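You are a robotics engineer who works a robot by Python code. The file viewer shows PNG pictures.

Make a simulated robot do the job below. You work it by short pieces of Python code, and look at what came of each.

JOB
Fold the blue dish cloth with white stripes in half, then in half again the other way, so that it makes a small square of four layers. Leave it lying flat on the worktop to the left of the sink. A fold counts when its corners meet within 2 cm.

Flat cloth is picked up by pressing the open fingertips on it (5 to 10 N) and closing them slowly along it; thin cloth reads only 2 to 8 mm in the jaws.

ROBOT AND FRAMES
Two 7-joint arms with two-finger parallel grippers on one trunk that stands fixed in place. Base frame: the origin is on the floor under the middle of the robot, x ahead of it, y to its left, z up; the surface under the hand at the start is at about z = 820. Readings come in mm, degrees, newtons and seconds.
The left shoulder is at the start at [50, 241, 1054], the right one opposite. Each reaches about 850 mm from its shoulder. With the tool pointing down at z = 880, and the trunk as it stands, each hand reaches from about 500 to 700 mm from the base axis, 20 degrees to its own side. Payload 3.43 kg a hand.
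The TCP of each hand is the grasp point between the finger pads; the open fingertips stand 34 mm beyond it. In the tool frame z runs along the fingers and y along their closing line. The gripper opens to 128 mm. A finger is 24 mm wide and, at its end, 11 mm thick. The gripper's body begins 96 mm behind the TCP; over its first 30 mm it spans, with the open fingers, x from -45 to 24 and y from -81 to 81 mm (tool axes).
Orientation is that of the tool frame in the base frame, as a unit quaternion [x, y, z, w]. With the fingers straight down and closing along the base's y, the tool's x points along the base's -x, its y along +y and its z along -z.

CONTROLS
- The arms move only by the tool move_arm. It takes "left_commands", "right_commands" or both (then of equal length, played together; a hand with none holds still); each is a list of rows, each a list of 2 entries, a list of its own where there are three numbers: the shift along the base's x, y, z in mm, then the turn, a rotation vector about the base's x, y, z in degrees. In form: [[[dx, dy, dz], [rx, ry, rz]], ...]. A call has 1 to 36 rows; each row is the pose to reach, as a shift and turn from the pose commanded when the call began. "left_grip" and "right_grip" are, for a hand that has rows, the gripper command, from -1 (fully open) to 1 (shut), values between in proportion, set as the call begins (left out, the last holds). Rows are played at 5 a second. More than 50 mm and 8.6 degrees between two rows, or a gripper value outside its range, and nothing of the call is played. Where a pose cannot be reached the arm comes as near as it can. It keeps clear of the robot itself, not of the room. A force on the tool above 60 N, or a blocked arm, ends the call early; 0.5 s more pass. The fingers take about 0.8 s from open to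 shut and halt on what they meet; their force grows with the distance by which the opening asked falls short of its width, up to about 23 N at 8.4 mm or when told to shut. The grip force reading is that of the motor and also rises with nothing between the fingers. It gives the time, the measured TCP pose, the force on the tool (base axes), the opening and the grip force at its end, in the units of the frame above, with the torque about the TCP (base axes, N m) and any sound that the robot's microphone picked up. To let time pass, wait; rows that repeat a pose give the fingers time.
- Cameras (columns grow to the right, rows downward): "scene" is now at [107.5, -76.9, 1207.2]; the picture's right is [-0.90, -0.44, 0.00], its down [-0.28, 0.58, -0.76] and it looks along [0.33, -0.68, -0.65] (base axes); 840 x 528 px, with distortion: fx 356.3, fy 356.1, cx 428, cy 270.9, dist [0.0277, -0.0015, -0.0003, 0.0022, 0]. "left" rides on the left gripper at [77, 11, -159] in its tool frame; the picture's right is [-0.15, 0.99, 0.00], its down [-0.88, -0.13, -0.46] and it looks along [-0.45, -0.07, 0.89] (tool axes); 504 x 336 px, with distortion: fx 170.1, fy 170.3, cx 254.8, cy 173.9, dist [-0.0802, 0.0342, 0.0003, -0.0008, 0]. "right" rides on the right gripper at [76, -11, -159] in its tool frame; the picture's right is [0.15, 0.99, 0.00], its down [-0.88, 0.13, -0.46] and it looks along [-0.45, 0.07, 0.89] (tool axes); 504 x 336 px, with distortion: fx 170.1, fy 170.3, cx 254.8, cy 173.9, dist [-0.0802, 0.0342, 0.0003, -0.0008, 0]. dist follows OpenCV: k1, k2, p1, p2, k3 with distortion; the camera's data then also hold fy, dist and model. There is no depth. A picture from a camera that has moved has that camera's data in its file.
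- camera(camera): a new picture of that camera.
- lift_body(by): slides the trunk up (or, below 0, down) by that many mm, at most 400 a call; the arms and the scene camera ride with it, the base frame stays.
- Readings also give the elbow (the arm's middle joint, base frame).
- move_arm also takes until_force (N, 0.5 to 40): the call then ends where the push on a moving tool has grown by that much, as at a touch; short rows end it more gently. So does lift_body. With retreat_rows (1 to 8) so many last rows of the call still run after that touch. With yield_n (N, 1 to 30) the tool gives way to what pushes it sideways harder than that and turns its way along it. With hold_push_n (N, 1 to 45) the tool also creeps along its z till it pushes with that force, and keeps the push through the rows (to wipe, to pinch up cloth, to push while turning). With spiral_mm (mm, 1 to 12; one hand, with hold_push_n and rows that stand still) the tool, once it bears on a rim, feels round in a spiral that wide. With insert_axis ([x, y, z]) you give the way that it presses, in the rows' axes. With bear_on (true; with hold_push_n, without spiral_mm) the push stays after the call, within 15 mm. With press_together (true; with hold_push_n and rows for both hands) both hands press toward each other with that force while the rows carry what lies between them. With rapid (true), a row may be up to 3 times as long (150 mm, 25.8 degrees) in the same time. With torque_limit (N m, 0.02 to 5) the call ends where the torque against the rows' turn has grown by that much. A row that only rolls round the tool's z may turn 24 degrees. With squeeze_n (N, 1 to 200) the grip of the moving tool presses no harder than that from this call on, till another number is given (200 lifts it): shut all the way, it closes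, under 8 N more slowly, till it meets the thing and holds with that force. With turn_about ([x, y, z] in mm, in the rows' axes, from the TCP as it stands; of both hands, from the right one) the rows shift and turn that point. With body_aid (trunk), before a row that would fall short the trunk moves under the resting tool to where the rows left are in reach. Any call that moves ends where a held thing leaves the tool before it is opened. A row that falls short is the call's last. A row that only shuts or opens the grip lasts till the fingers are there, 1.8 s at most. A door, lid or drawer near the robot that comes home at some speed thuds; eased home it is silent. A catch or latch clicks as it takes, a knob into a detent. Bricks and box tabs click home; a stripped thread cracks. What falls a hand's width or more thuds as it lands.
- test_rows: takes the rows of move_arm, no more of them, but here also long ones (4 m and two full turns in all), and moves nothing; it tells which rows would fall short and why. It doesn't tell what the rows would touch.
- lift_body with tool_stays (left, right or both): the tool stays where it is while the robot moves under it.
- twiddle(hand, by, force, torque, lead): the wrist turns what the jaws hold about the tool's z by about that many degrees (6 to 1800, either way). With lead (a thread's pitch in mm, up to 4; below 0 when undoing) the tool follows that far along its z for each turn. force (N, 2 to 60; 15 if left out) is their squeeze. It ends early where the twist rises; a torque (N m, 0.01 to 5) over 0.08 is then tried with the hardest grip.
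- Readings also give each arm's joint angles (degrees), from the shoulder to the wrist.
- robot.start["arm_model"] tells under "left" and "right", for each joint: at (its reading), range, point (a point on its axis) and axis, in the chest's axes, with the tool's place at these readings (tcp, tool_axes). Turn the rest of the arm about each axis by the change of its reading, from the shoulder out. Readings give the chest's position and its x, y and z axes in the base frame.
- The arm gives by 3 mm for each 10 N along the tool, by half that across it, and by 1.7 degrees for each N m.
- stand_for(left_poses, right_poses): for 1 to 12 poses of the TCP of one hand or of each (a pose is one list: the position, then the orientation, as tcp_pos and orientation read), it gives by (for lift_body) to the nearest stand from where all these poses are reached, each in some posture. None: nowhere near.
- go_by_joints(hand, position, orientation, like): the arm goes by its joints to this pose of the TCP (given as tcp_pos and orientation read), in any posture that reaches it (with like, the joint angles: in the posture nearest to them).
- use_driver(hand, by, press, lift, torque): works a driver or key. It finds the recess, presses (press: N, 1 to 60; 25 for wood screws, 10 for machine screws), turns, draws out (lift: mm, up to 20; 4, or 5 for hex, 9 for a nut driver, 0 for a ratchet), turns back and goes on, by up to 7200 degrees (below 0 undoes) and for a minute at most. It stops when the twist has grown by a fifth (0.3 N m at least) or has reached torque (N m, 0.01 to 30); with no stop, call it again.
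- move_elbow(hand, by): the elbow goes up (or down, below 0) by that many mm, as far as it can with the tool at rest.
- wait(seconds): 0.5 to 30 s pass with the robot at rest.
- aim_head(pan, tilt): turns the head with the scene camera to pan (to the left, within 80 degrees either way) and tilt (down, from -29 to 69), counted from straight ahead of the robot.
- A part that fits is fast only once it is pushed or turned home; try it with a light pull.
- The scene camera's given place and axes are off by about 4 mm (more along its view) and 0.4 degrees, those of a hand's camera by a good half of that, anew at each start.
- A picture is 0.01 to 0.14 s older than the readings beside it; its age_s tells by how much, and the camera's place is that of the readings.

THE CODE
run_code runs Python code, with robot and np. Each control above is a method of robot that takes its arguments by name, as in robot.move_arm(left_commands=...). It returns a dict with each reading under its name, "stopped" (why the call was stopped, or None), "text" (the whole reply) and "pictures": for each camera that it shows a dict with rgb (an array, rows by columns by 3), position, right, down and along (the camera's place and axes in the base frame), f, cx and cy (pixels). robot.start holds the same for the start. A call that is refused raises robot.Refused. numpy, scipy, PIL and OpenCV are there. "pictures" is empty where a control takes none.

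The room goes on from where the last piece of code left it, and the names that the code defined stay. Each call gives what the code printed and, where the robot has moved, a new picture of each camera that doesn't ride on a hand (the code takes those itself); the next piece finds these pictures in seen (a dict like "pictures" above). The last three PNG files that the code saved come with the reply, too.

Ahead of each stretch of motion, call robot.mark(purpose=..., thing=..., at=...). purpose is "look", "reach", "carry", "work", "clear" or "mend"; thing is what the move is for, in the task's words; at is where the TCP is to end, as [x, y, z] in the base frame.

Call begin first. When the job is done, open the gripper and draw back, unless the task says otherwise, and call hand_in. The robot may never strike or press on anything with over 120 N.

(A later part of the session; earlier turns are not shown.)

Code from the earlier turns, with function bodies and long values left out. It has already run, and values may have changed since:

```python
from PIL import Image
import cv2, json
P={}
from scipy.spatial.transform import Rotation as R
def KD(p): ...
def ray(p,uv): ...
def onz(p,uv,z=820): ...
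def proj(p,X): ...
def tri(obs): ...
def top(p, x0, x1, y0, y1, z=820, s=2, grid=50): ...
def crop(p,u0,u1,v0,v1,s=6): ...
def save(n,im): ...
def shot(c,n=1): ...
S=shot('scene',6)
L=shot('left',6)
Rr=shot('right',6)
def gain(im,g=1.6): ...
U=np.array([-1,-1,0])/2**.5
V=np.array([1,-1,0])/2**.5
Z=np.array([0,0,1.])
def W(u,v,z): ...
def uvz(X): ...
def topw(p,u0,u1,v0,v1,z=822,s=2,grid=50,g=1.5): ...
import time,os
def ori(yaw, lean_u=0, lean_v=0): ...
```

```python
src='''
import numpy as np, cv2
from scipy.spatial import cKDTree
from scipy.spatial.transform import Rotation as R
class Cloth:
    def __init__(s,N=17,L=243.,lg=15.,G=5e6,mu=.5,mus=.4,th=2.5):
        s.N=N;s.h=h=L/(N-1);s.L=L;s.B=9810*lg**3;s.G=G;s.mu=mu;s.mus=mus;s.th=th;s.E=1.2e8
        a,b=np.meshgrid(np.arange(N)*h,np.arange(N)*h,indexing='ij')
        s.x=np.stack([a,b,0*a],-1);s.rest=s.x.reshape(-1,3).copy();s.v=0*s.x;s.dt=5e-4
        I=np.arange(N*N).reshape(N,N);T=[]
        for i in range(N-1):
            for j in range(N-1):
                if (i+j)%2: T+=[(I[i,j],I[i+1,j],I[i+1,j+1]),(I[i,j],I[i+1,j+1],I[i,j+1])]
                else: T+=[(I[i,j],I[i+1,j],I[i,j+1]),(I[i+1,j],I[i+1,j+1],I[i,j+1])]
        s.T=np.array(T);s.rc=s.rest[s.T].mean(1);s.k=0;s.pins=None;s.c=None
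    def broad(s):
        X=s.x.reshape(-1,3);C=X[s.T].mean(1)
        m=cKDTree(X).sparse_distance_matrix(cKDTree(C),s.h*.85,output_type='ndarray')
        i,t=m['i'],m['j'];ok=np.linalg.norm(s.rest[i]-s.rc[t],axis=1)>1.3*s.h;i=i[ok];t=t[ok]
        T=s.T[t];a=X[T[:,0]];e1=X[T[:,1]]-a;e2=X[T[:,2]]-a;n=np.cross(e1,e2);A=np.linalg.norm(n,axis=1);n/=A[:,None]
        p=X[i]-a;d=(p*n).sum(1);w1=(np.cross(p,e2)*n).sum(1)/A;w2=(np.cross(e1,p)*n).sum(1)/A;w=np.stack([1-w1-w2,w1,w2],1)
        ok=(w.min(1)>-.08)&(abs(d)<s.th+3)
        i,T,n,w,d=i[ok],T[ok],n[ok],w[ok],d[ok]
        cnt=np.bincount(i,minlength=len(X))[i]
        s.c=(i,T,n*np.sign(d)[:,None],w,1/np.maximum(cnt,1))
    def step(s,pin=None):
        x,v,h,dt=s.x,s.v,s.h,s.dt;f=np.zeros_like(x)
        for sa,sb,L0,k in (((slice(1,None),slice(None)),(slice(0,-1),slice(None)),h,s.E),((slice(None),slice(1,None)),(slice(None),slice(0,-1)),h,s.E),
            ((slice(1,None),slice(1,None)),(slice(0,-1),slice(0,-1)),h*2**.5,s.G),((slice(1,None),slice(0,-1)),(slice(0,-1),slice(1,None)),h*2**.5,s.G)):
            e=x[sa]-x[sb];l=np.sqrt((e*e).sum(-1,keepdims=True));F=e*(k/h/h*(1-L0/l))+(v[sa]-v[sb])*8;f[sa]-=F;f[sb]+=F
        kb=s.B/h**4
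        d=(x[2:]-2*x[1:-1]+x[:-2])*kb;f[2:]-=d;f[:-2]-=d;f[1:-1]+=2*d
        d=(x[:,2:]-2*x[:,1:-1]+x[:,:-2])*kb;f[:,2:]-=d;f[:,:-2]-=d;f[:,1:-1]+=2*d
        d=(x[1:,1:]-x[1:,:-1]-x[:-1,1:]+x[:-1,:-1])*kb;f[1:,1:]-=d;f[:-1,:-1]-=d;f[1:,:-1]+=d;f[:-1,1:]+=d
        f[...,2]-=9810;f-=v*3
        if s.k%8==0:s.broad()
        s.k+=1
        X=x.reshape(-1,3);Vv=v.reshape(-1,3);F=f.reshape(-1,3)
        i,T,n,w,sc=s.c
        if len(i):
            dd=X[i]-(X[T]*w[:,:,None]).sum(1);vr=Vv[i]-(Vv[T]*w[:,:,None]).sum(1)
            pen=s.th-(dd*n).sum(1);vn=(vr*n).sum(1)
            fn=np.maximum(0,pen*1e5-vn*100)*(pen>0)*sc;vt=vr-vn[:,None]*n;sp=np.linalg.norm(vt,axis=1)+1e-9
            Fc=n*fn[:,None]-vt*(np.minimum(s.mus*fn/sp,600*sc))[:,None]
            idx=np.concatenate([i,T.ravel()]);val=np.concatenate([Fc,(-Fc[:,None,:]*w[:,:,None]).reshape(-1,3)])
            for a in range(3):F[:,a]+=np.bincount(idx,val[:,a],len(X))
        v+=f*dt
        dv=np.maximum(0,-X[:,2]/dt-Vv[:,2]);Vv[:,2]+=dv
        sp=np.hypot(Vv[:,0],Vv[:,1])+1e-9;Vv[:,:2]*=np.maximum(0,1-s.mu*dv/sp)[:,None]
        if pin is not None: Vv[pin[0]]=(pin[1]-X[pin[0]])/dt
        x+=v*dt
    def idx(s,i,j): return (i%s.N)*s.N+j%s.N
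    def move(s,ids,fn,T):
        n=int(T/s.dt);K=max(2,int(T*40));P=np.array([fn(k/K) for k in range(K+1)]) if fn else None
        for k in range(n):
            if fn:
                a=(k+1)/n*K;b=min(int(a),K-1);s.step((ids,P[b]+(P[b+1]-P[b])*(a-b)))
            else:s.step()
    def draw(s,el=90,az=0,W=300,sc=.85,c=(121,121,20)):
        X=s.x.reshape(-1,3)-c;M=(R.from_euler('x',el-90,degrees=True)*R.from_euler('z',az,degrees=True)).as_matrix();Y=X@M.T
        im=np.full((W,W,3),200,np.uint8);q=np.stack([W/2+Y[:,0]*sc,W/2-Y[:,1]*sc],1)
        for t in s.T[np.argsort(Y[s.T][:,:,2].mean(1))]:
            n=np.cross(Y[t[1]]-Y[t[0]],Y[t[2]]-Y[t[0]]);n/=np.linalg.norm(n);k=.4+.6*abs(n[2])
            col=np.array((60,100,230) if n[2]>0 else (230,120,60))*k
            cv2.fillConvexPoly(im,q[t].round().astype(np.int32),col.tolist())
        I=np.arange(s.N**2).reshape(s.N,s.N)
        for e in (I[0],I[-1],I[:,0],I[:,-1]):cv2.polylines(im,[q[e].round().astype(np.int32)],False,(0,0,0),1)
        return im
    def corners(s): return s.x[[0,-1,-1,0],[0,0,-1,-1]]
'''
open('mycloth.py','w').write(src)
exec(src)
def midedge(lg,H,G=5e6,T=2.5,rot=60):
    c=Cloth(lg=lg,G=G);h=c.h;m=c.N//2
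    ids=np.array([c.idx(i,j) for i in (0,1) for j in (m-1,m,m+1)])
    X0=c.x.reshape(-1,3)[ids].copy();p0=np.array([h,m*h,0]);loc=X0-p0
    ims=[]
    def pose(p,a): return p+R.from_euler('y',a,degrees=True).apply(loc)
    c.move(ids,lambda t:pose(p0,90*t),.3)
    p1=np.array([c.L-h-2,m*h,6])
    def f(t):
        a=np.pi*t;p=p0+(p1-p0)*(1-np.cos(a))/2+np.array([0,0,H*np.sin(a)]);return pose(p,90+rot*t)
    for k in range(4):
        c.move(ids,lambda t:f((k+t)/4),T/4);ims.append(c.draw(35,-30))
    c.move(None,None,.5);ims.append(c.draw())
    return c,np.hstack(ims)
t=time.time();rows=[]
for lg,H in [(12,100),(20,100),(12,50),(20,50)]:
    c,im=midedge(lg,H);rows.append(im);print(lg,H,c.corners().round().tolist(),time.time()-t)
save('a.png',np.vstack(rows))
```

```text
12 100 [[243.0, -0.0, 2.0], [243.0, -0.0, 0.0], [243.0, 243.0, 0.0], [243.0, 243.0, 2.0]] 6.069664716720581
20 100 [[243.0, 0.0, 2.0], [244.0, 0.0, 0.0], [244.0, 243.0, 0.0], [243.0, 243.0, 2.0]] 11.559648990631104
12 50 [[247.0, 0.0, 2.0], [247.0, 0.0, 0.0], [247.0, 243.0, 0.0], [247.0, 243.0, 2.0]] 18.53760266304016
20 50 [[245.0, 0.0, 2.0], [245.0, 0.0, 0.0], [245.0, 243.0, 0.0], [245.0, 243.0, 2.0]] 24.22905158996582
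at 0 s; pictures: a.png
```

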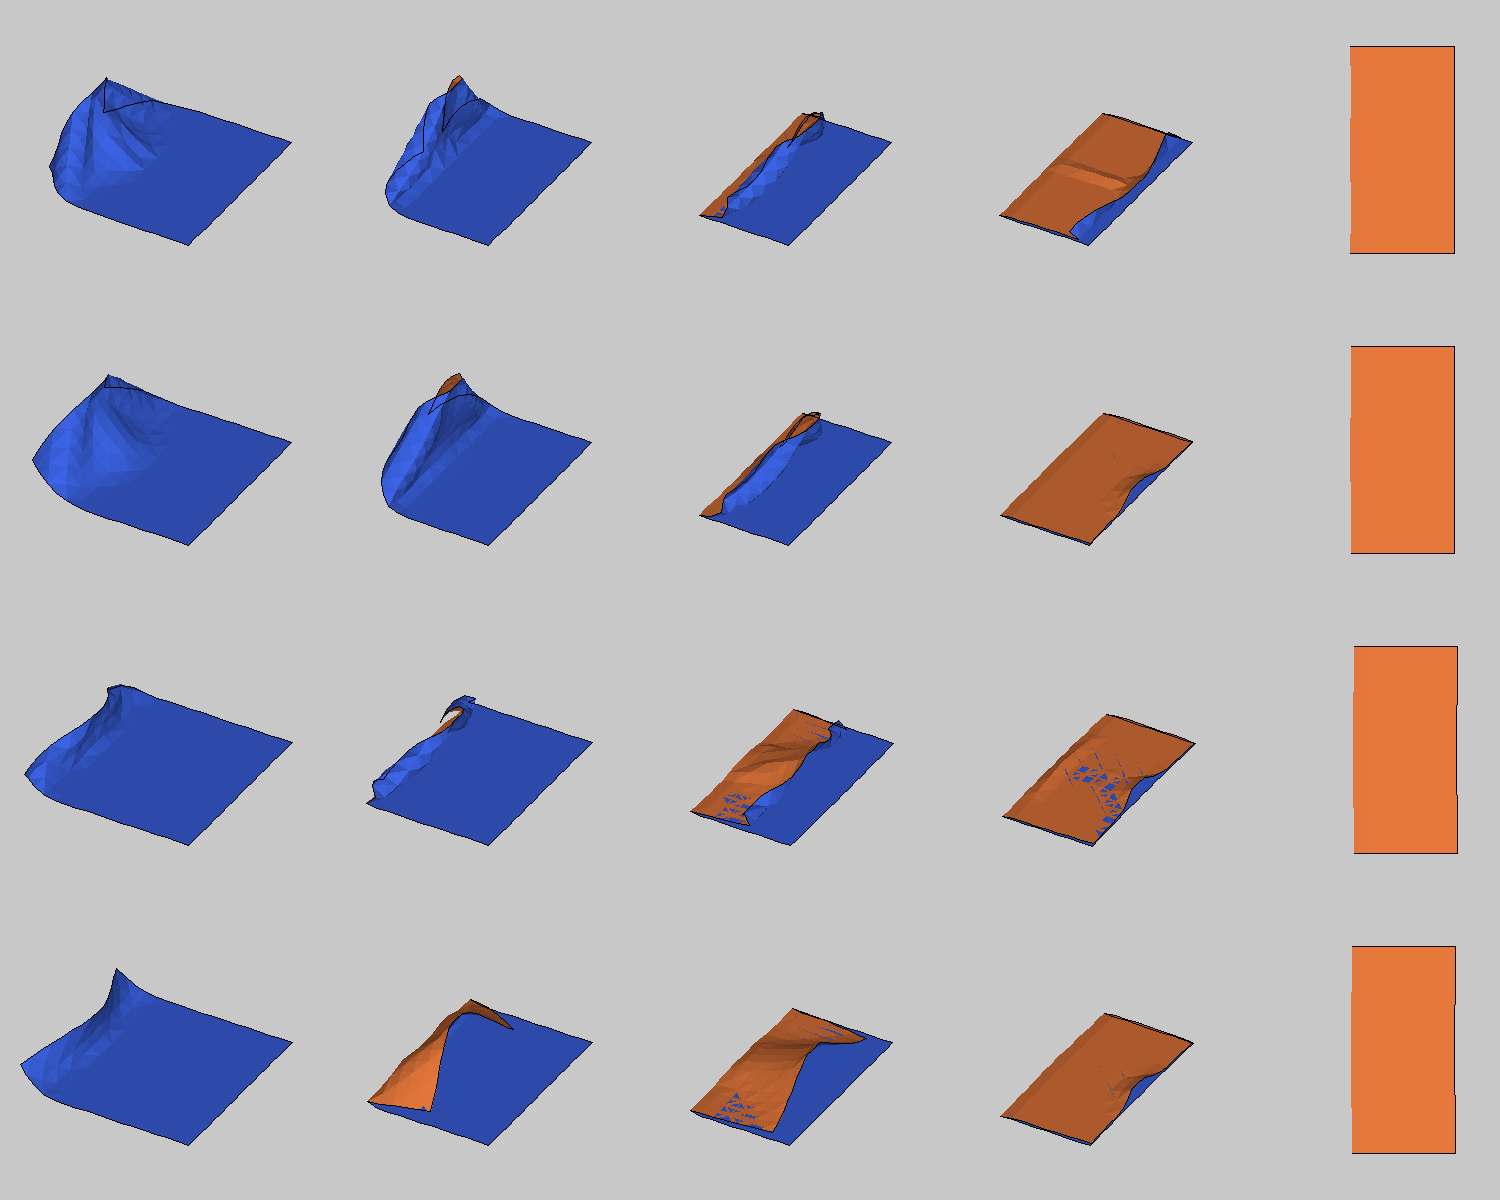

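```python
def midedge2(lg,H,G=2e6,T=3,rot=0,N=17,mu=.6,mus=.6,mode='flat'):
    c=Cloth(N=N,lg=lg,G=G,mu=mu,mus=mus);h=c.h;m=c.N//2
    ims=[]
    if mode=='hump':
        ids=np.array([c.idx(i,j) for i in (0,1,2) for j in (m-1,m,m+1)])
        X0=c.x.reshape(-1,3)[ids].copy();p0=np.array([h,m*h,0]);l0=X0-p0
        def shp(t):
            a=t*1.4;l=l0.copy();l[:,0]*=np.cos(a);l[3:6,2]=h*np.sin(a);return l
        c.move(ids,lambda t:p0+shp(t),.4);loc=shp(1);a0=0;p1=np.array([c.L-2*h,m*h,6])
    elif mode=='perp':
        ids=np.array([c.idx(i,j) for j in (m-1,m,m+1) for i in (0,1)])
        X0=c.x.reshape(-1,3)[ids].copy();p0=np.array([h,m*h,0]);l0=X0-p0
        def shp(t):
            a=t*1.4;l=l0.copy();l[:,1]*=np.cos(a);l[2:4,2]=h*np.sin(a);return l
        c.move(ids,lambda t:p0+shp(t),.4);loc=shp(1);a0=0;p1=np.array([c.L-h,m*h,12])
    else:
        ids=np.array([c.idx(i,j) for i in (0,1) for j in (m-1,m,m+1)])
        X0=c.x.reshape(-1,3)[ids].copy();p0=np.array([h,m*h,0]);loc=X0-p0;a0=90;p1=np.array([c.L-h-2,m*h,6])
    def pose(p,a): return p+R.from_euler('y',a,degrees=True).apply(loc)
    if a0:c.move(ids,lambda t:pose(p0,90*t),.3)
    def f(t):
        a=np.pi*t;p=p0+(p1-p0)*(1-np.cos(a))/2+np.array([0,0,H*np.sin(a)]);return pose(p,a0+rot*t)
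    for k in range(4):
        c.move(ids,lambda t:f((k+t)/4),T/4);ims.append(c.draw(35,-30))
    c.move(None,None,.5);ims.append(c.draw())
    return c,np.hstack(ims)
t=time.time();rows=[]
for kw in [dict(lg=7,H=90,rot=60),dict(lg=7,H=50,rot=60),dict(lg=10,H=70,rot=0,mode='hump'),dict(lg=10,H=70,rot=60,mode='hump'),dict(lg=10,H=70,rot=0,mode='perp'),dict(lg=10,H=70,rot=90,mode='perp')]:
    c,im=midedge2(**kw);rows.append(im);print(kw,c.corners().round().tolist(),time.time()-t)
save('a.png',np.vstack(rows))
```

```text
{'lg': 7, 'H': 90, 'rot': 60} [[178.0, 51.0, 5.0], [243.0, -0.0, 0.0], [243.0, 243.0, 0.0], [178.0, 192.0, 5.0]] 5.250462055206299
{'lg': 7, 'H': 50, 'rot': 60} [[231.0, -0.0, 2.0], [244.0, -0.0, 0.0], [244.0, 243.0, 0.0], [231.0, 243.0, 2.0]] 10.01272964477539
{'lg': 10, 'H': 70, 'rot': 0, 'mode': 'hump'} [[114.0, 76.0, 1.0], [243.0, 0.0, 0.0], [243.0, 243.0, 0.0], [114.0, 167.0, 1.0]] 15.774654865264893
{'lg': 10, 'H': 70, 'rot': 60, 'mode': 'hump'} [[144.0, 45.0, 5.0], [243.0, 1.0, 0.0], [243.0, 242.0, 0.0], [144.0, 198.0, 5.0]] 21.51236891746521
{'lg': 10, 'H': 70, 'rot': 0, 'mode': 'perp'} [[146.0, 83.0, 5.0], [243.0, -0.0, 0.0], [243.0, 243.0, 0.0], [146.0, 160.0, 5.0]] 27.000368118286133
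{'lg': 10, 'H': 70, 'rot': 90, 'mode': 'perp'} [[128.0, 100.0, 0.0], [242.0, -0.0, 0.0], [242.0, 243.0, 0.0], [128.0, 143.0, 0.0]] 32.28336501121521
at 0 s; pictures: a.png
```

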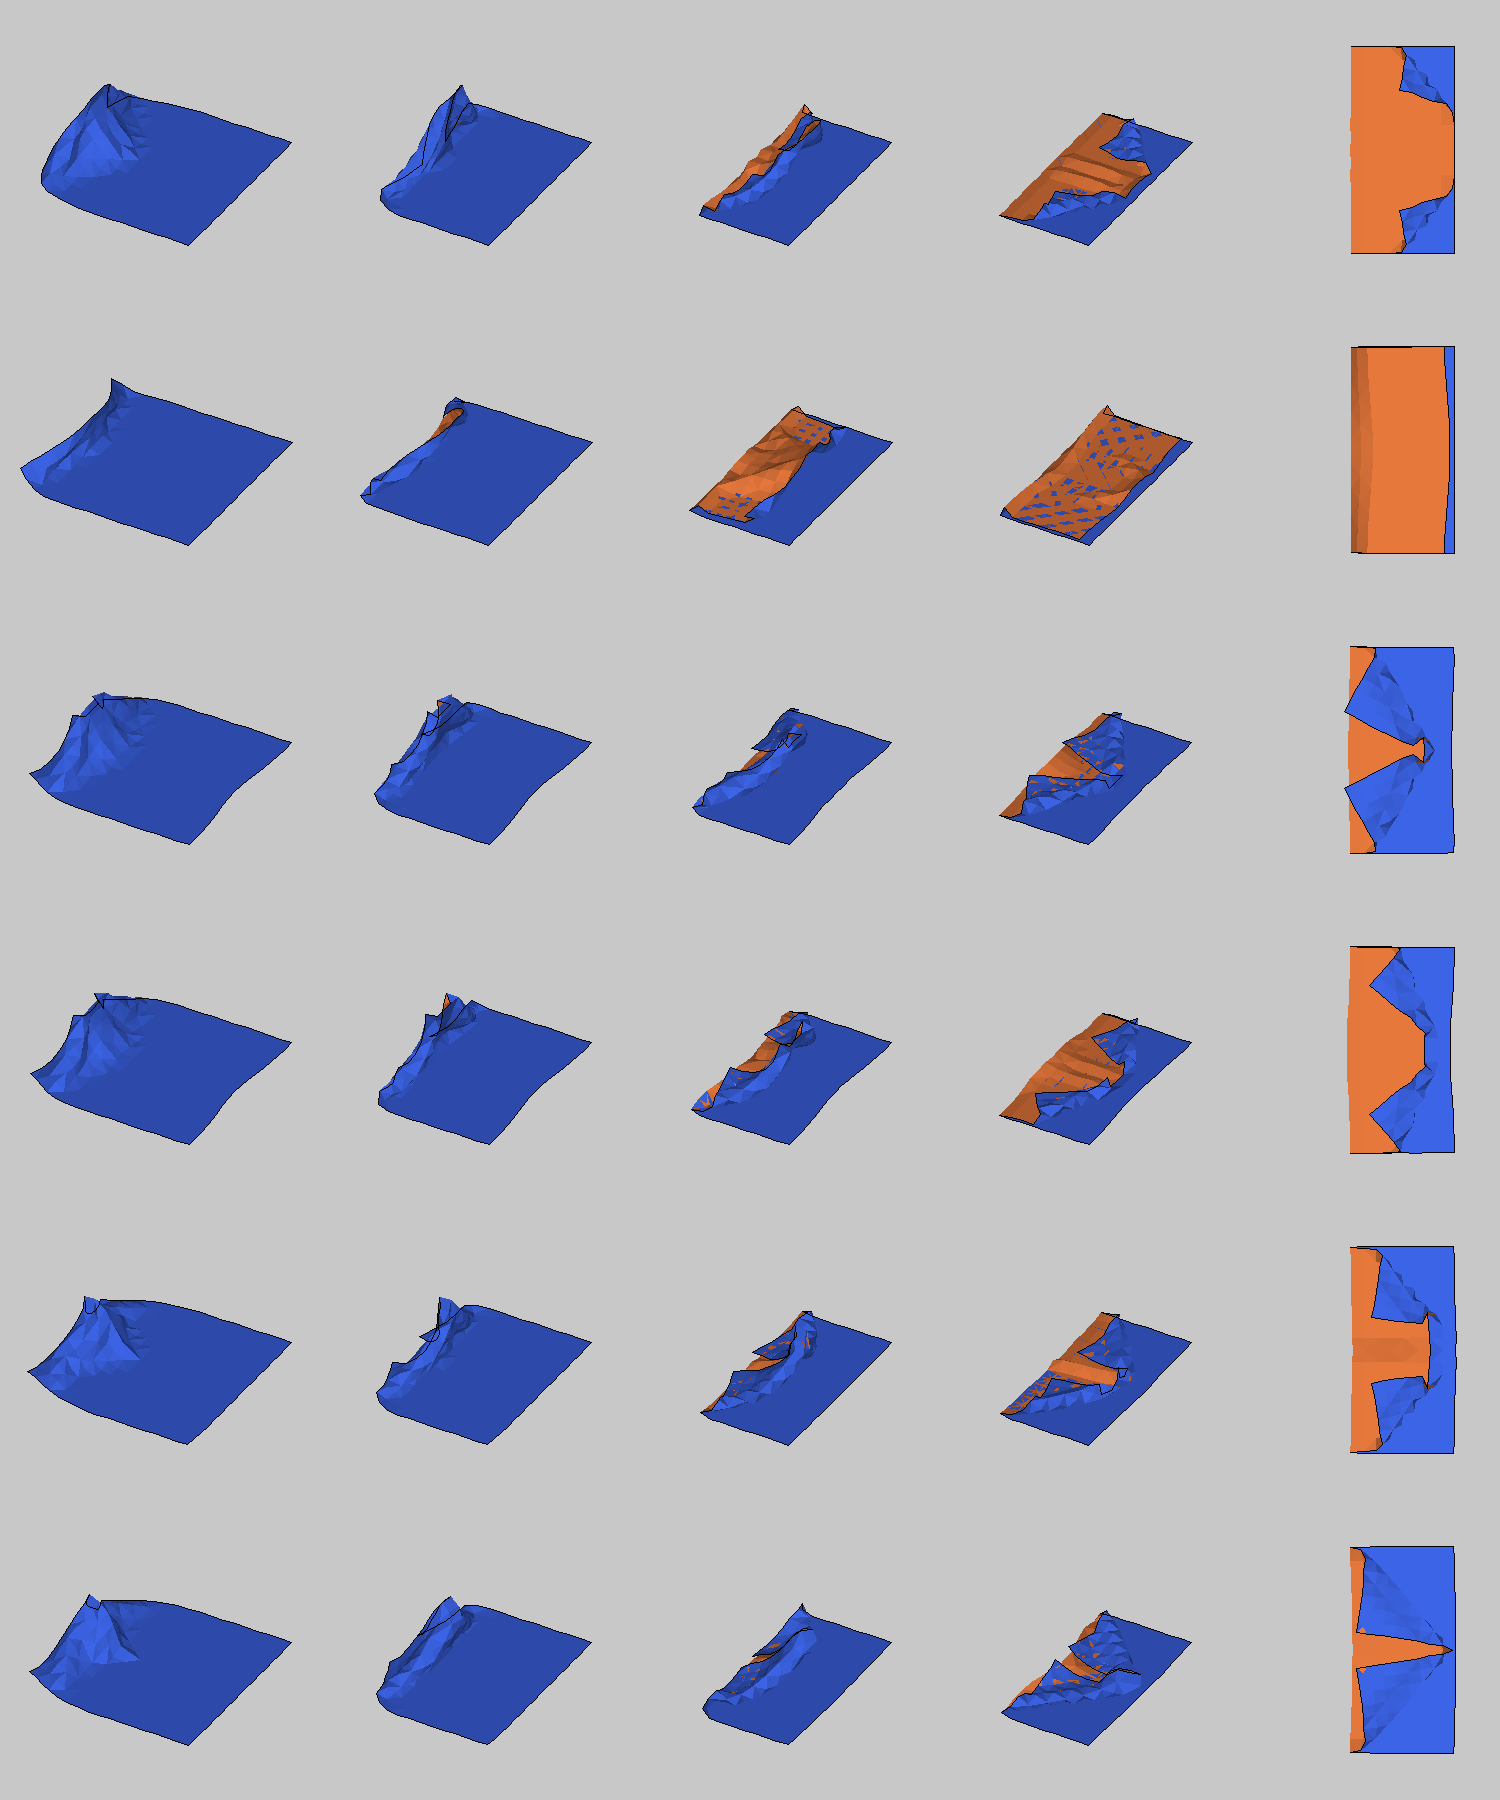

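```python
def hump(c,cells,axis,T=.4,ang=1.4):
    # cells: 3 rows of node ids (outer, apex, inner); axis: horizontal unit vector outer->inner
    ids=np.concatenate(cells);X0=c.x.reshape(-1,3)[ids].copy();n0,n1=len(cells[0]),len(cells[1])
    p0=X0[n0:n0+n1].mean(0);l0=X0-p0;s=l0@axis;w=abs(s[:n0]).mean()
    def shp(t):
        a=t*ang;l=l0-np.outer(s*(1-np.cos(a)),axis);l[n0:n0+n1,2]+=w*np.sin(a);return l
    c.move(ids,lambda t:p0+shp(t),T);return ids,p0,shp(1),w
def carry(c,ids,p0,loc,p1,H,rv,T,ims,nim=3,side=np.zeros(3),pw=1):
    def f(t):
        a=np.pi*t;p=p0+(p1-p0)*(1-np.cos(a))/2+np.array([0,0,H*max(0,np.sin(a))**pw])+side*np.sin(a);return p+R.from_rotvec(np.array(rv)*t,degrees=True).apply(loc)
    for k in range(nim):
        c.move(ids,lambda t:f((k+t)/nim),T/nim);ims.append(c.draw(40,-20,W=250,sc=.68))
    c.move(None,None,.5);ims.append(c.draw(W=250,sc=.68))
def cbc(lg,H,G=2e6,rot=45,N=17,mu=.6,mus=.6,H2=70,side=0):
    c=Cloth(N=N,lg=lg,G=G,mu=mu,mus=mus);h=c.h;ims=[]
    ids,p0,loc,w=hump(c,[[c.idx(i,j) for j in (0,1)] for i in (0,1,2)],np.array([1.,0,0]))
    carry(c,ids,p0,loc,np.array([c.L-2*h,h/2,6]),H,(0,rot,0),3,ims,2,side=np.array([0,side,0]))
    print(c.corners().round().tolist())
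    ax=c.x[1,-2]-c.x[0,-1];ax[2]=0;ax/=np.linalg.norm(ax)
    ids,p0,loc,w=hump(c,[[c.idx(0,-1)],[c.idx(1,-1),c.idx(0,-2)],[c.idx(1,-2)]],ax)
    d=np.array([1,1,0])/2**.5
    yaw=np.arctan2(d[1],d[0])-np.arctan2(ax[1],ax[0])
    Rt=R.from_rotvec(np.cross([0,0,1],d)*rot,degrees=True)*R.from_rotvec([0,0,yaw])
    print(np.degrees(yaw))
    carry(c,ids,p0,loc,np.array([c.L,c.L,6])-d*2*w,H2,Rt.as_rotvec(degrees=True),3,ims,2)
    return c,np.hstack(ims)
t=time.time();rows=[]
for kw in [dict(lg=7,H=70),dict(lg=10,H=70),dict(lg=10,H=40),dict(lg=10,H=70,side=50),dict(lg=15,H=70)]:
    c,im=cbc(**kw);rows.append(im);print(kw,c.corners().round().tolist(),time.time()-t)
save('a.png',np.vstack(rows))
```

```text
[[208.0, 9.0, 5.0], [240.0, -0.0, 0.0], [240.0, 243.0, 0.0], [110.0, 228.0, 5.0]]
69.72789346257585
{'lg': 7, 'H': 70} [[206.0, 11.0, 5.0], [240.0, -0.0, 0.0], [241.0, 243.0, 0.0], [241.0, 238.0, 2.0]] 13.464030504226685
[[208.0, 9.0, 5.0], [238.0, -0.0, 0.0], [241.0, 243.0, 0.0], [57.0, 168.0, 0.0]]
36.40063129015033
{'lg': 10, 'H': 70} [[233.0, 5.0, 3.0], [238.0, -0.0, 0.0], [241.0, 243.0, 0.0], [233.0, 244.0, 11.0]] 27.158100605010986
[[208.0, 10.0, 5.0], [241.0, -0.0, 0.0], [242.0, 243.0, 0.0], [115.0, 232.0, 5.0]]
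71.7530309282251
{'lg': 10, 'H': 40} [[207.0, 13.0, 5.0], [241.0, -0.0, 0.0], [242.0, 243.0, 0.0], [241.0, 250.0, 2.0]] 43.95724844932556
[[204.0, 7.0, 5.0], [234.0, -0.0, 0.0], [243.0, 243.0, 0.0], [152.0, 244.0, 5.0]]
79.13169692362598
{'lg': 10, 'H': 70, 'side': 50} [[205.0, 13.0, 5.0], [235.0, -0.0, 0.0], [243.0, 243.0, 0.0], [242.0, 249.0, 2.0]] 60.18439817428589
[[235.0, 22.0, 3.0], [237.0, -0.0, 0.0], [241.0, 243.0, 0.0], [41.0, 153.0, 0.0]]
33.06201669947799
{'lg': 15, 'H': 70} [[233.0, 13.0, 2.0], [237.0, -0.0, 0.0], [242.0, 243.0, 0.0], [222.0, 255.0, 0.0]] 72.62570834159851
at 0 s; pictures: a.png
```

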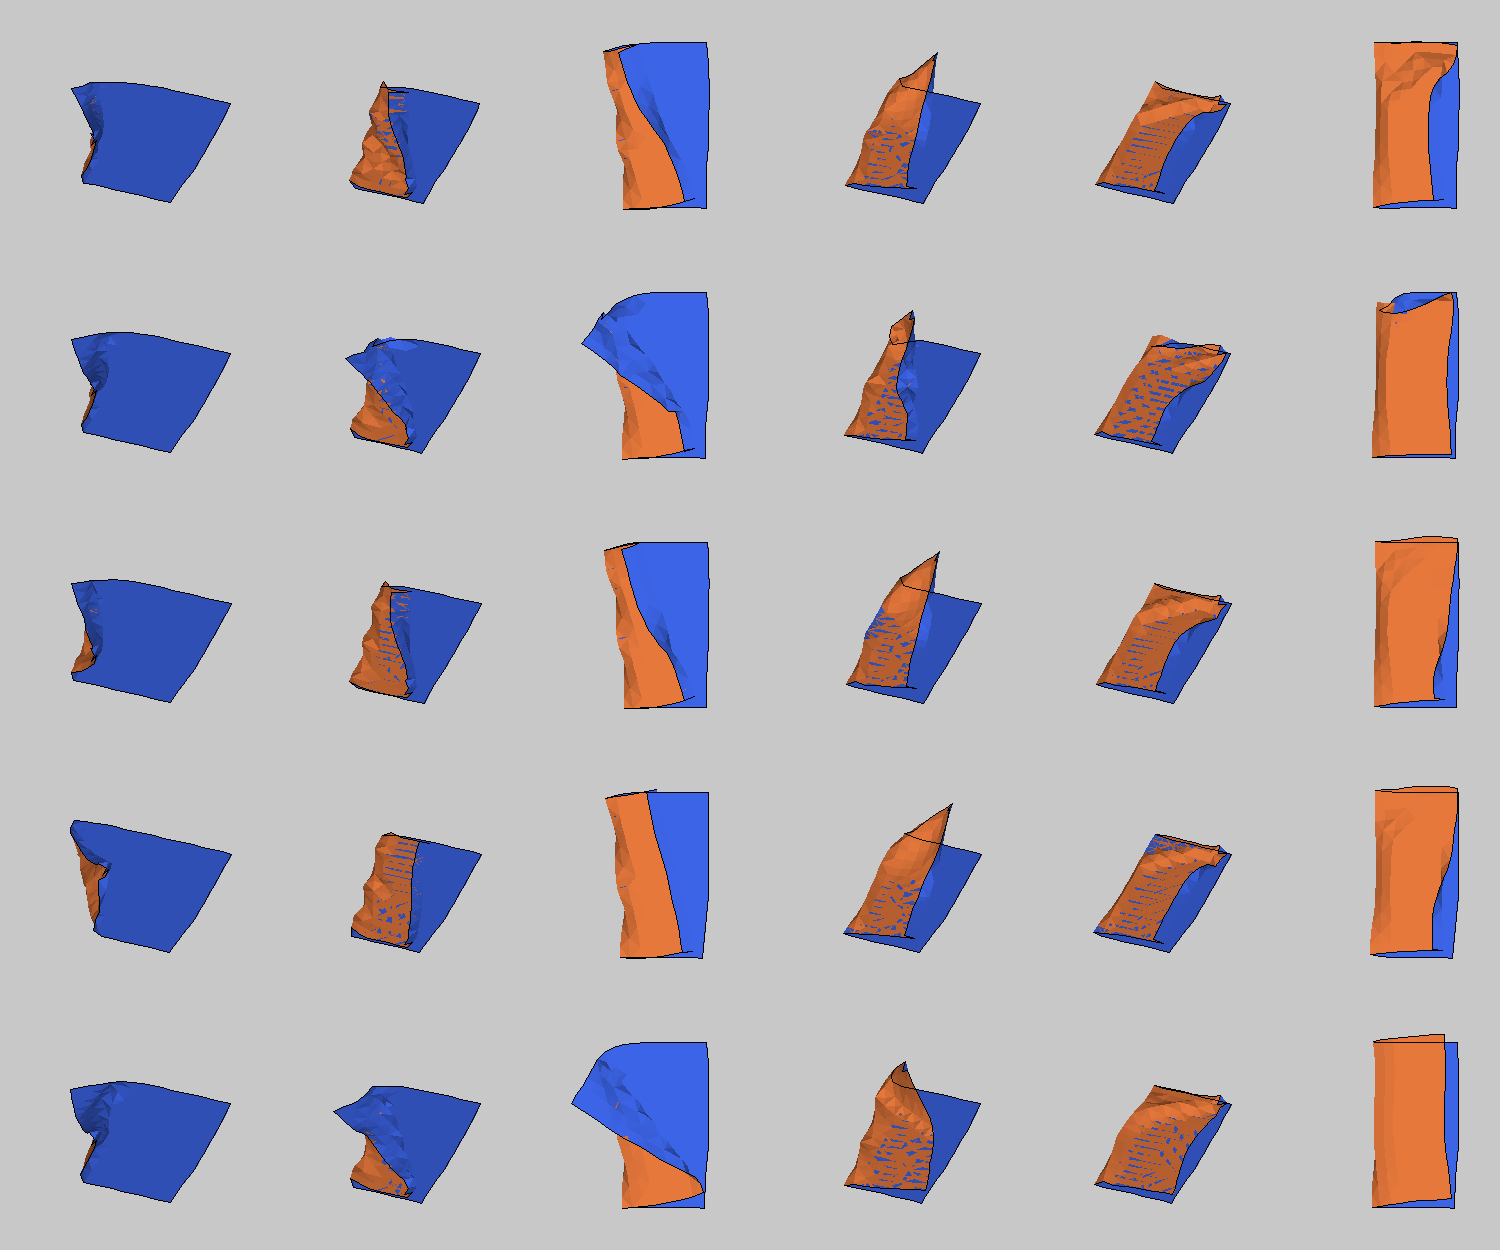

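```python
def mid3(lg,H,G=2e6,rot=55,N=17,mu=.6,mus=.6,early=3,T=3,wig=0,nw=1,pw=.5,back=0):
    c=Cloth(N=N,lg=lg,G=G,mu=mu,mus=mus);h=c.h;m=N//2;ims=[]
    js=(m-1,m,m+1) if N>14 else (m,m+1) if N%2==0 else (m,)
    if N%2==0: js=(m-1,m)
    ids,p0,loc,w=hump(c,[[c.idx(i,j) for j in js] for i in (0,1,2)],np.array([1.,0,0]))
    p1=np.array([c.L-2*h,p0[1],8])
    def f(t):
        s=(1-np.cos(np.pi*t))/2
        p=p0+(p1-p0)*s+np.array([0,wig*np.sin(2*np.pi*nw*s),H*max(0,np.sin(np.pi*t))**pw]);return p+R.from_euler('y',rot*min(1,t*early),degrees=True).apply(loc)
    for k in range(4):
        c.move(ids,lambda t:f((k+t)/4),T/4);ims.append(c.draw(35,-30,W=250,sc=.68))
    c.move(None,None,.5);ims.append(c.draw(W=250,sc=.68))
    return c,np.hstack(ims)
t=time.time();rows=[]
for kw in [dict(lg=10,H=20),dict(lg=10,H=35),dict(lg=7,H=20),dict(lg=15,H=20),dict(lg=15,H=40),dict(lg=15,H=90),dict(lg=10,H=25,N=12),dict(lg=10,H=90,N=12)]:
    c,im=mid3(**kw);rows.append(im);print(kw,c.corners().round().tolist(),time.time()-t)
save('a.png',np.vstack(rows))
```

```text
{'lg': 10, 'H': 20} [[209.0, 0.0, 5.0], [243.0, 0.0, 0.0], [243.0, 243.0, 0.0], [209.0, 243.0, 5.0]] 6.5436930656433105
{'lg': 10, 'H': 35} [[213.0, -0.0, 5.0], [243.0, 1.0, 0.0], [243.0, 242.0, 0.0], [213.0, 243.0, 5.0]] 14.110810995101929
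{'lg': 7, 'H': 20} [[205.0, 1.0, 5.0], [243.0, 0.0, 0.0], [243.0, 243.0, 0.0], [205.0, 242.0, 5.0]] 20.215940475463867
{'lg': 15, 'H': 20} [[213.0, 0.0, 5.0], [243.0, 0.0, 0.0], [243.0, 243.0, 0.0], [213.0, 243.0, 5.0]] 27.320976734161377
{'lg': 15, 'H': 40} [[183.0, 9.0, 5.0], [243.0, 0.0, 0.0], [243.0, 243.0, 0.0], [183.0, 234.0, 5.0]] 33.78559160232544
{'lg': 15, 'H': 90} [[175.0, 0.0, 5.0], [236.0, 1.0, 0.0], [236.0, 242.0, 0.0], [175.0, 243.0, 5.0]] 39.39005255699158
{'lg': 10, 'H': 25, 'N': 12} [[176.0, 0.0, 5.0], [242.0, 0.0, 0.0], [242.0, 243.0, 0.0], [176.0, 243.0, 5.0]] 43.796589612960815
{'lg': 10, 'H': 90, 'N': 12} [[213.0, 25.0, 5.0], [230.0, 0.0, 0.0], [230.0, 243.0, 0.0], [213.0, 220.0, 5.0]] 48.116820335388184
at 0 s; pictures: a.png
```

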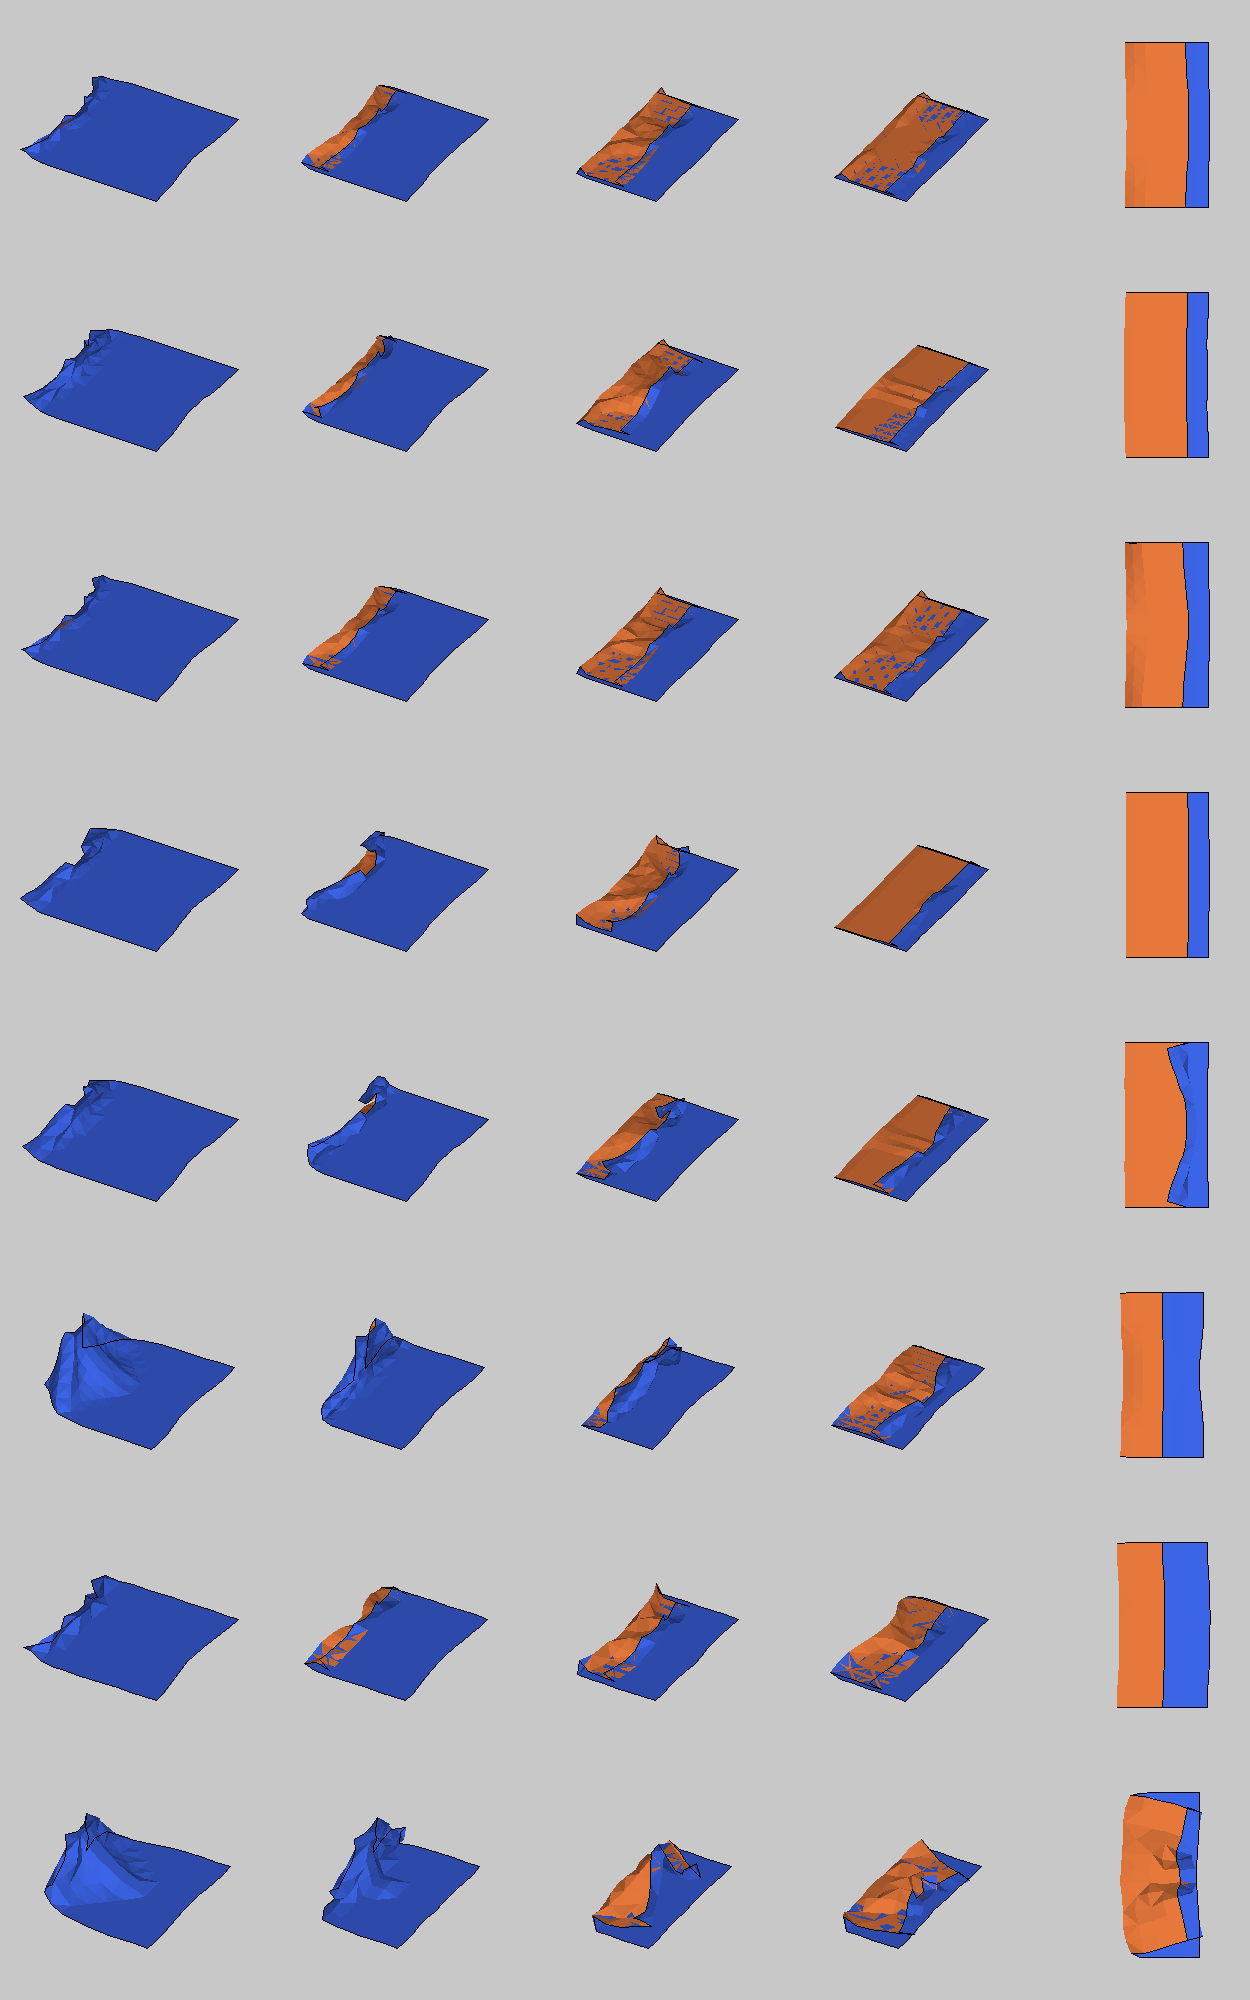

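```python
state=dict(robot.start)
def cur(r=None):
    r=r or state; return np.array(r['right_tcp_pos'],float),R.from_quat(r['right_orientation'])
def rows_from(poses,base=None):
    p0,R0=base or cur()
    return [[[float(a) for a in np.round(p-p0,2)],[float(a) for a in np.round((Rq*R0.inv()).as_rotvec(degrees=True),2)]] for p,Rq in poses]
def tip(p,Rq): return p+Rq.apply([0,0,34])
def attip(u,v,z,Rq): return (W(u,v,z)-Rq.apply([0,0,34]),Rq)
def slerp(a,b,t): return R.from_rotvec((b*a.inv()).as_rotvec()*t)*a
def path(way,step=35,rstep=7,base=None,smooth=True):
    # way: list of (pos,rot); evenly timed, eased rows through a rounded polyline
    pts=[base or cur()]+list(way)
    d=[max(np.linalg.norm(b[0]-a[0])/step,np.degrees((b[1]*a[1].inv()).magnitude())/rstep,1e-3) for a,b in zip(pts,pts[1:])]
    s=np.r_[0,np.cumsum(d)];n=int(np.ceil(s[-1]))+(1 if smooth else 0);out=[]
    w=np.ones(n)
    if smooth and n>2: w[0]=w[-1]=.5
    ts=np.cumsum(w)/w.sum()*s[-1]
    for t in ts:
        k=min(np.searchsorted(s,t-1e-9)-1,len(d)-1);k=max(k,0);f=(t-s[k])/d[k]
        out.append((pts[k][0]+(pts[k+1][0]-pts[k][0])*f,slerp(pts[k][1],pts[k+1][1],f)))
    return out
def rep(r):
    p,Rq=cur(r)
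    print('t',r['clock'],'stop',r['stopped'],'| tip uvz',uvz(tip(p,Rq)),'z-axis',np.round(uvz(Rq.apply([0,0,1]))*100),'F',uvz(r['right_force']),'gap',r['right_finger_gap'],'gf',r['right_grasp_force'],'J',r['right_joint angles'],'chest',r['chest position'][2])
def go(poses,base=None,**kw):
    global state
    r=robot.move_arm(right_commands=rows_from(poses,base),**kw);state=r;rep(r);return r
def test(poses):
    r=robot.test_rows(right_commands=rows_from(poses));print(r['text'])
O=ori(180)
test([attip(128,682,846,O),attip(128,682,822,O),attip(128,532,822,O),attip(60,580,860,O),attip(15,633,822,O),attip(80,633,850,ori(180,45)),attip(240,633,835,ori(180,55)),attip(240,633,900,ori(180,30))])
for yaw in (270,90):
    print(yaw)
    test([attip(190,700,900,ori(yaw)),attip(190,745,822,ori(yaw)),attip(190,680,850,ori(yaw,0,-45)),attip(190,525,835,ori(yaw,0,-55))])
```

```text
every row is in reach
270
right hand would fall short: row 4 (row 4: joint 4 at its end (1 is at the shoulder); short by 102.0 mm and 6.0 degrees; the last pose is in reach with the trunk moved by 150.0 mm; with body_aid the robot looks for a place from which the rows are in reach)
90
right hand would fall short: row 4 (row 4: joint 4, 7 at its end (1 is at the shoulder); short by 102.0 mm and 7.0 degrees; the last pose is in reach with the trunk moved by 150.0 mm; with body_aid the robot looks for a place from which the rows are in reach)
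at 0 s; pictures: scene
```

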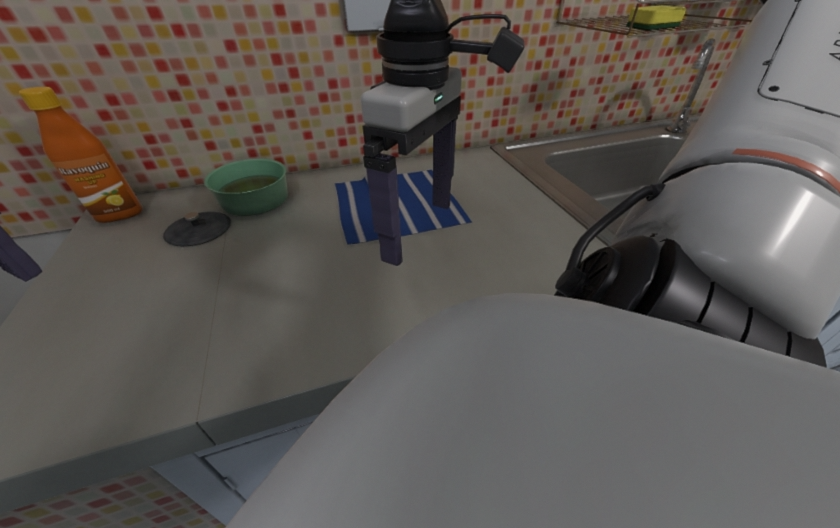

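```python
tg=attip(128,684,845,O)
robot.mark(purpose='reach',thing='blue dish cloth with white stripes',at=[float(a) for a in tg[0]])
r=go(path([attip(122,650,885,slerp(cur()[1],O,.85)),tg],step=40))
R1=shot('right',4);S1=shot('scene',4);L1=shot('left',4)
save('a.png',gain(crop(R1,0,504,0,336,2),1.2))
save('c.png',np.hstack([topw(p,-40,300,620,960,s=1.8) for p in (S1,L1,R1)]))
```

```text
t 2.1 stop None | tip uvz [129.3 685.5 842.2] z-axis [   0.    0. -100.] F [-0.6 -0.6 -0.8] gap 127.9 gf 0.1 J [-15.8, 116.5, -2.7, 82.9, 118.8, -75.1, 37.0] chest 1055.1
at 2 s; pictures: scene, a.png, c.png
```

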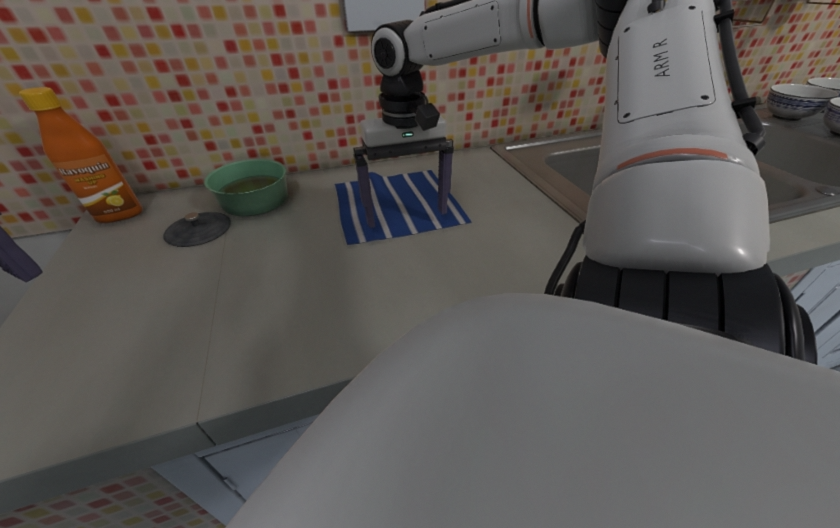

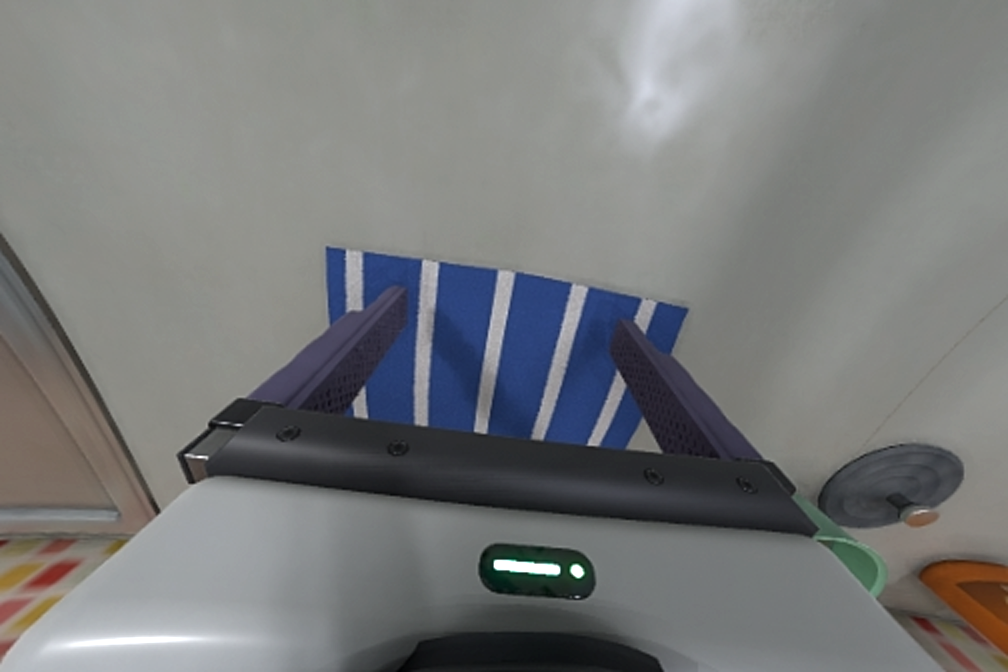

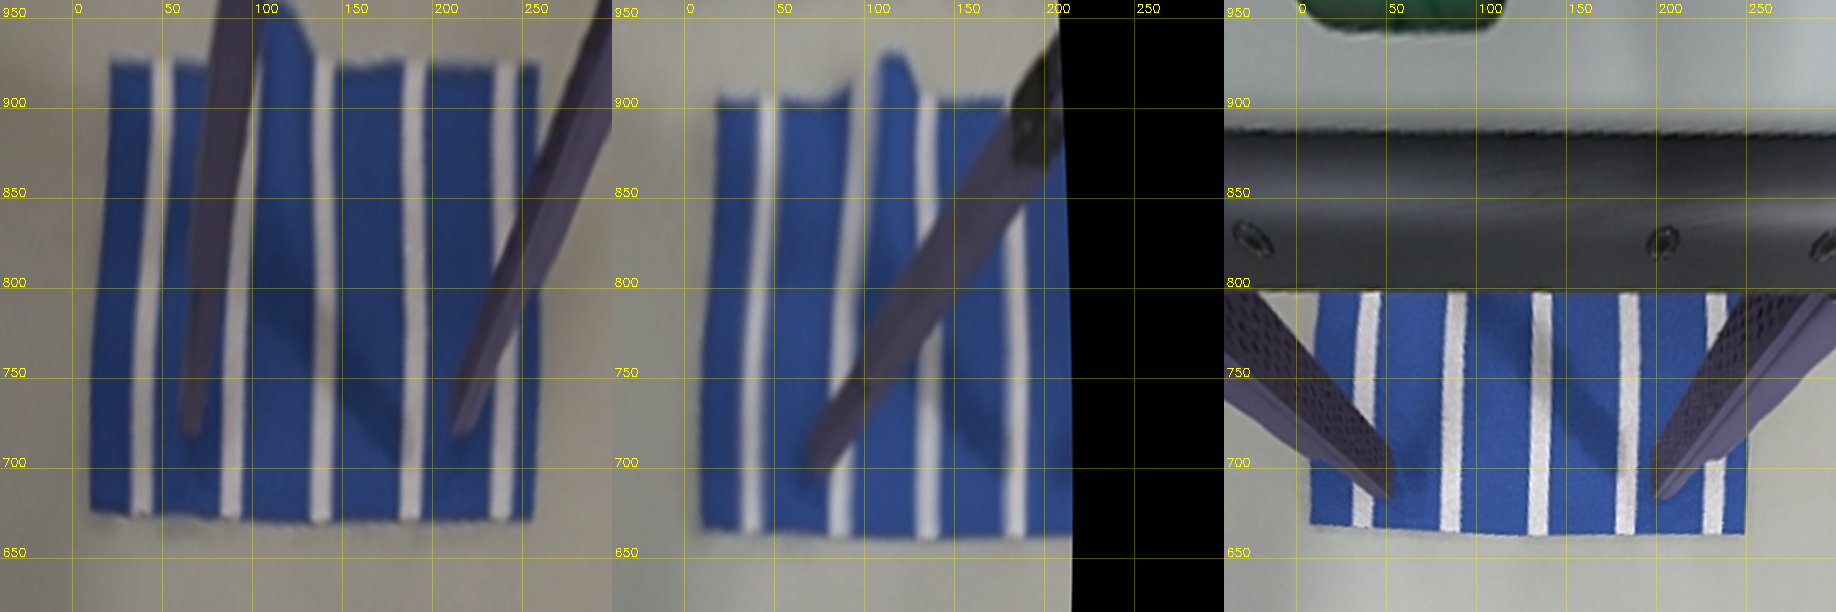

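```python
p,Rq=cur()
robot.mark(purpose='reach',thing='blue dish cloth with white stripes',at=[float(p[0]),float(p[1]),855.])
r=go([(p+[0,0,-d],Rq) for d in (5,10,14,17,20,22,24,26,28,30)],until_force=3)
print(r['text'])
R2=shot('right',3)
save('a.png',gain(crop(R2,140,370,100,240,5),1.2))
```

```text
t 4.4 stop stopped in row 9 (right hand): the force on the tool changed by as much as was asked; the commanded pose now lies on the row's line, as far along as the tool got | tip uvz [129.2 686.4 820.7] z-axis [   0.    0. -100.] F [-0.5 -0.2  1. ] gap 127.9 gf 0.0 J [-17.8, 115.0, -2.6, 83.6, 117.3, -72.6, 37.6] chest 1055.0
clock: 4.4
left_tcp_pos: [436.6, -56.7, 1076.0]
left_orientation: [-0.001, 1.0, -0.001, 0.0]
left_force: [-0.7, 0.2, -0.2]
left_ft_torque: [-0.03, -0.01, 0.02]
left_finger_gap: 127.8
left_grasp_force: 0.0
left_joint angles: [118.7, -4.3, -81.3, 58.3, -67.7, 109.5, -111.1]
left_elbow: [319.7, 199.2, 1205.2]
right_tcp_pos: [394.0, -576.7, 854.7]
right_orientation: [0.381, 0.925, 0.0, 0.0]
right_force: [0.2, 0.5, 1.0]
right_ft_torque: [0.01, -0.02, -0.02]
right_finger_gap: 127.9
right_grasp_force: 0.0
right_joint angles: [-17.8, 115.0, -2.6, 83.6, 117.3, -72.6, 37.6]
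right_elbow: [109.7, -523.0, 1172.5]
right joints allow a turn about the tool's z of: [160.0, -210.0]
trunk travel left (down, up): [-226.0, 175.0]
chest position: [0.2, -0.1, 1055.0]
chest axes: [[1.0, 0.0, 0.0001], [0.0, 1.0, -0.0001], [-0.0001, 0.0001, 1.0]]
head pan, tilt: [-64.0, 40.5]
stopped in row 9 (right hand): the force on the tool changed by as much as was asked; the commanded pose now lies on the row's line, as far along as the tool got
at 4 s; pictures: scene, a.png
```

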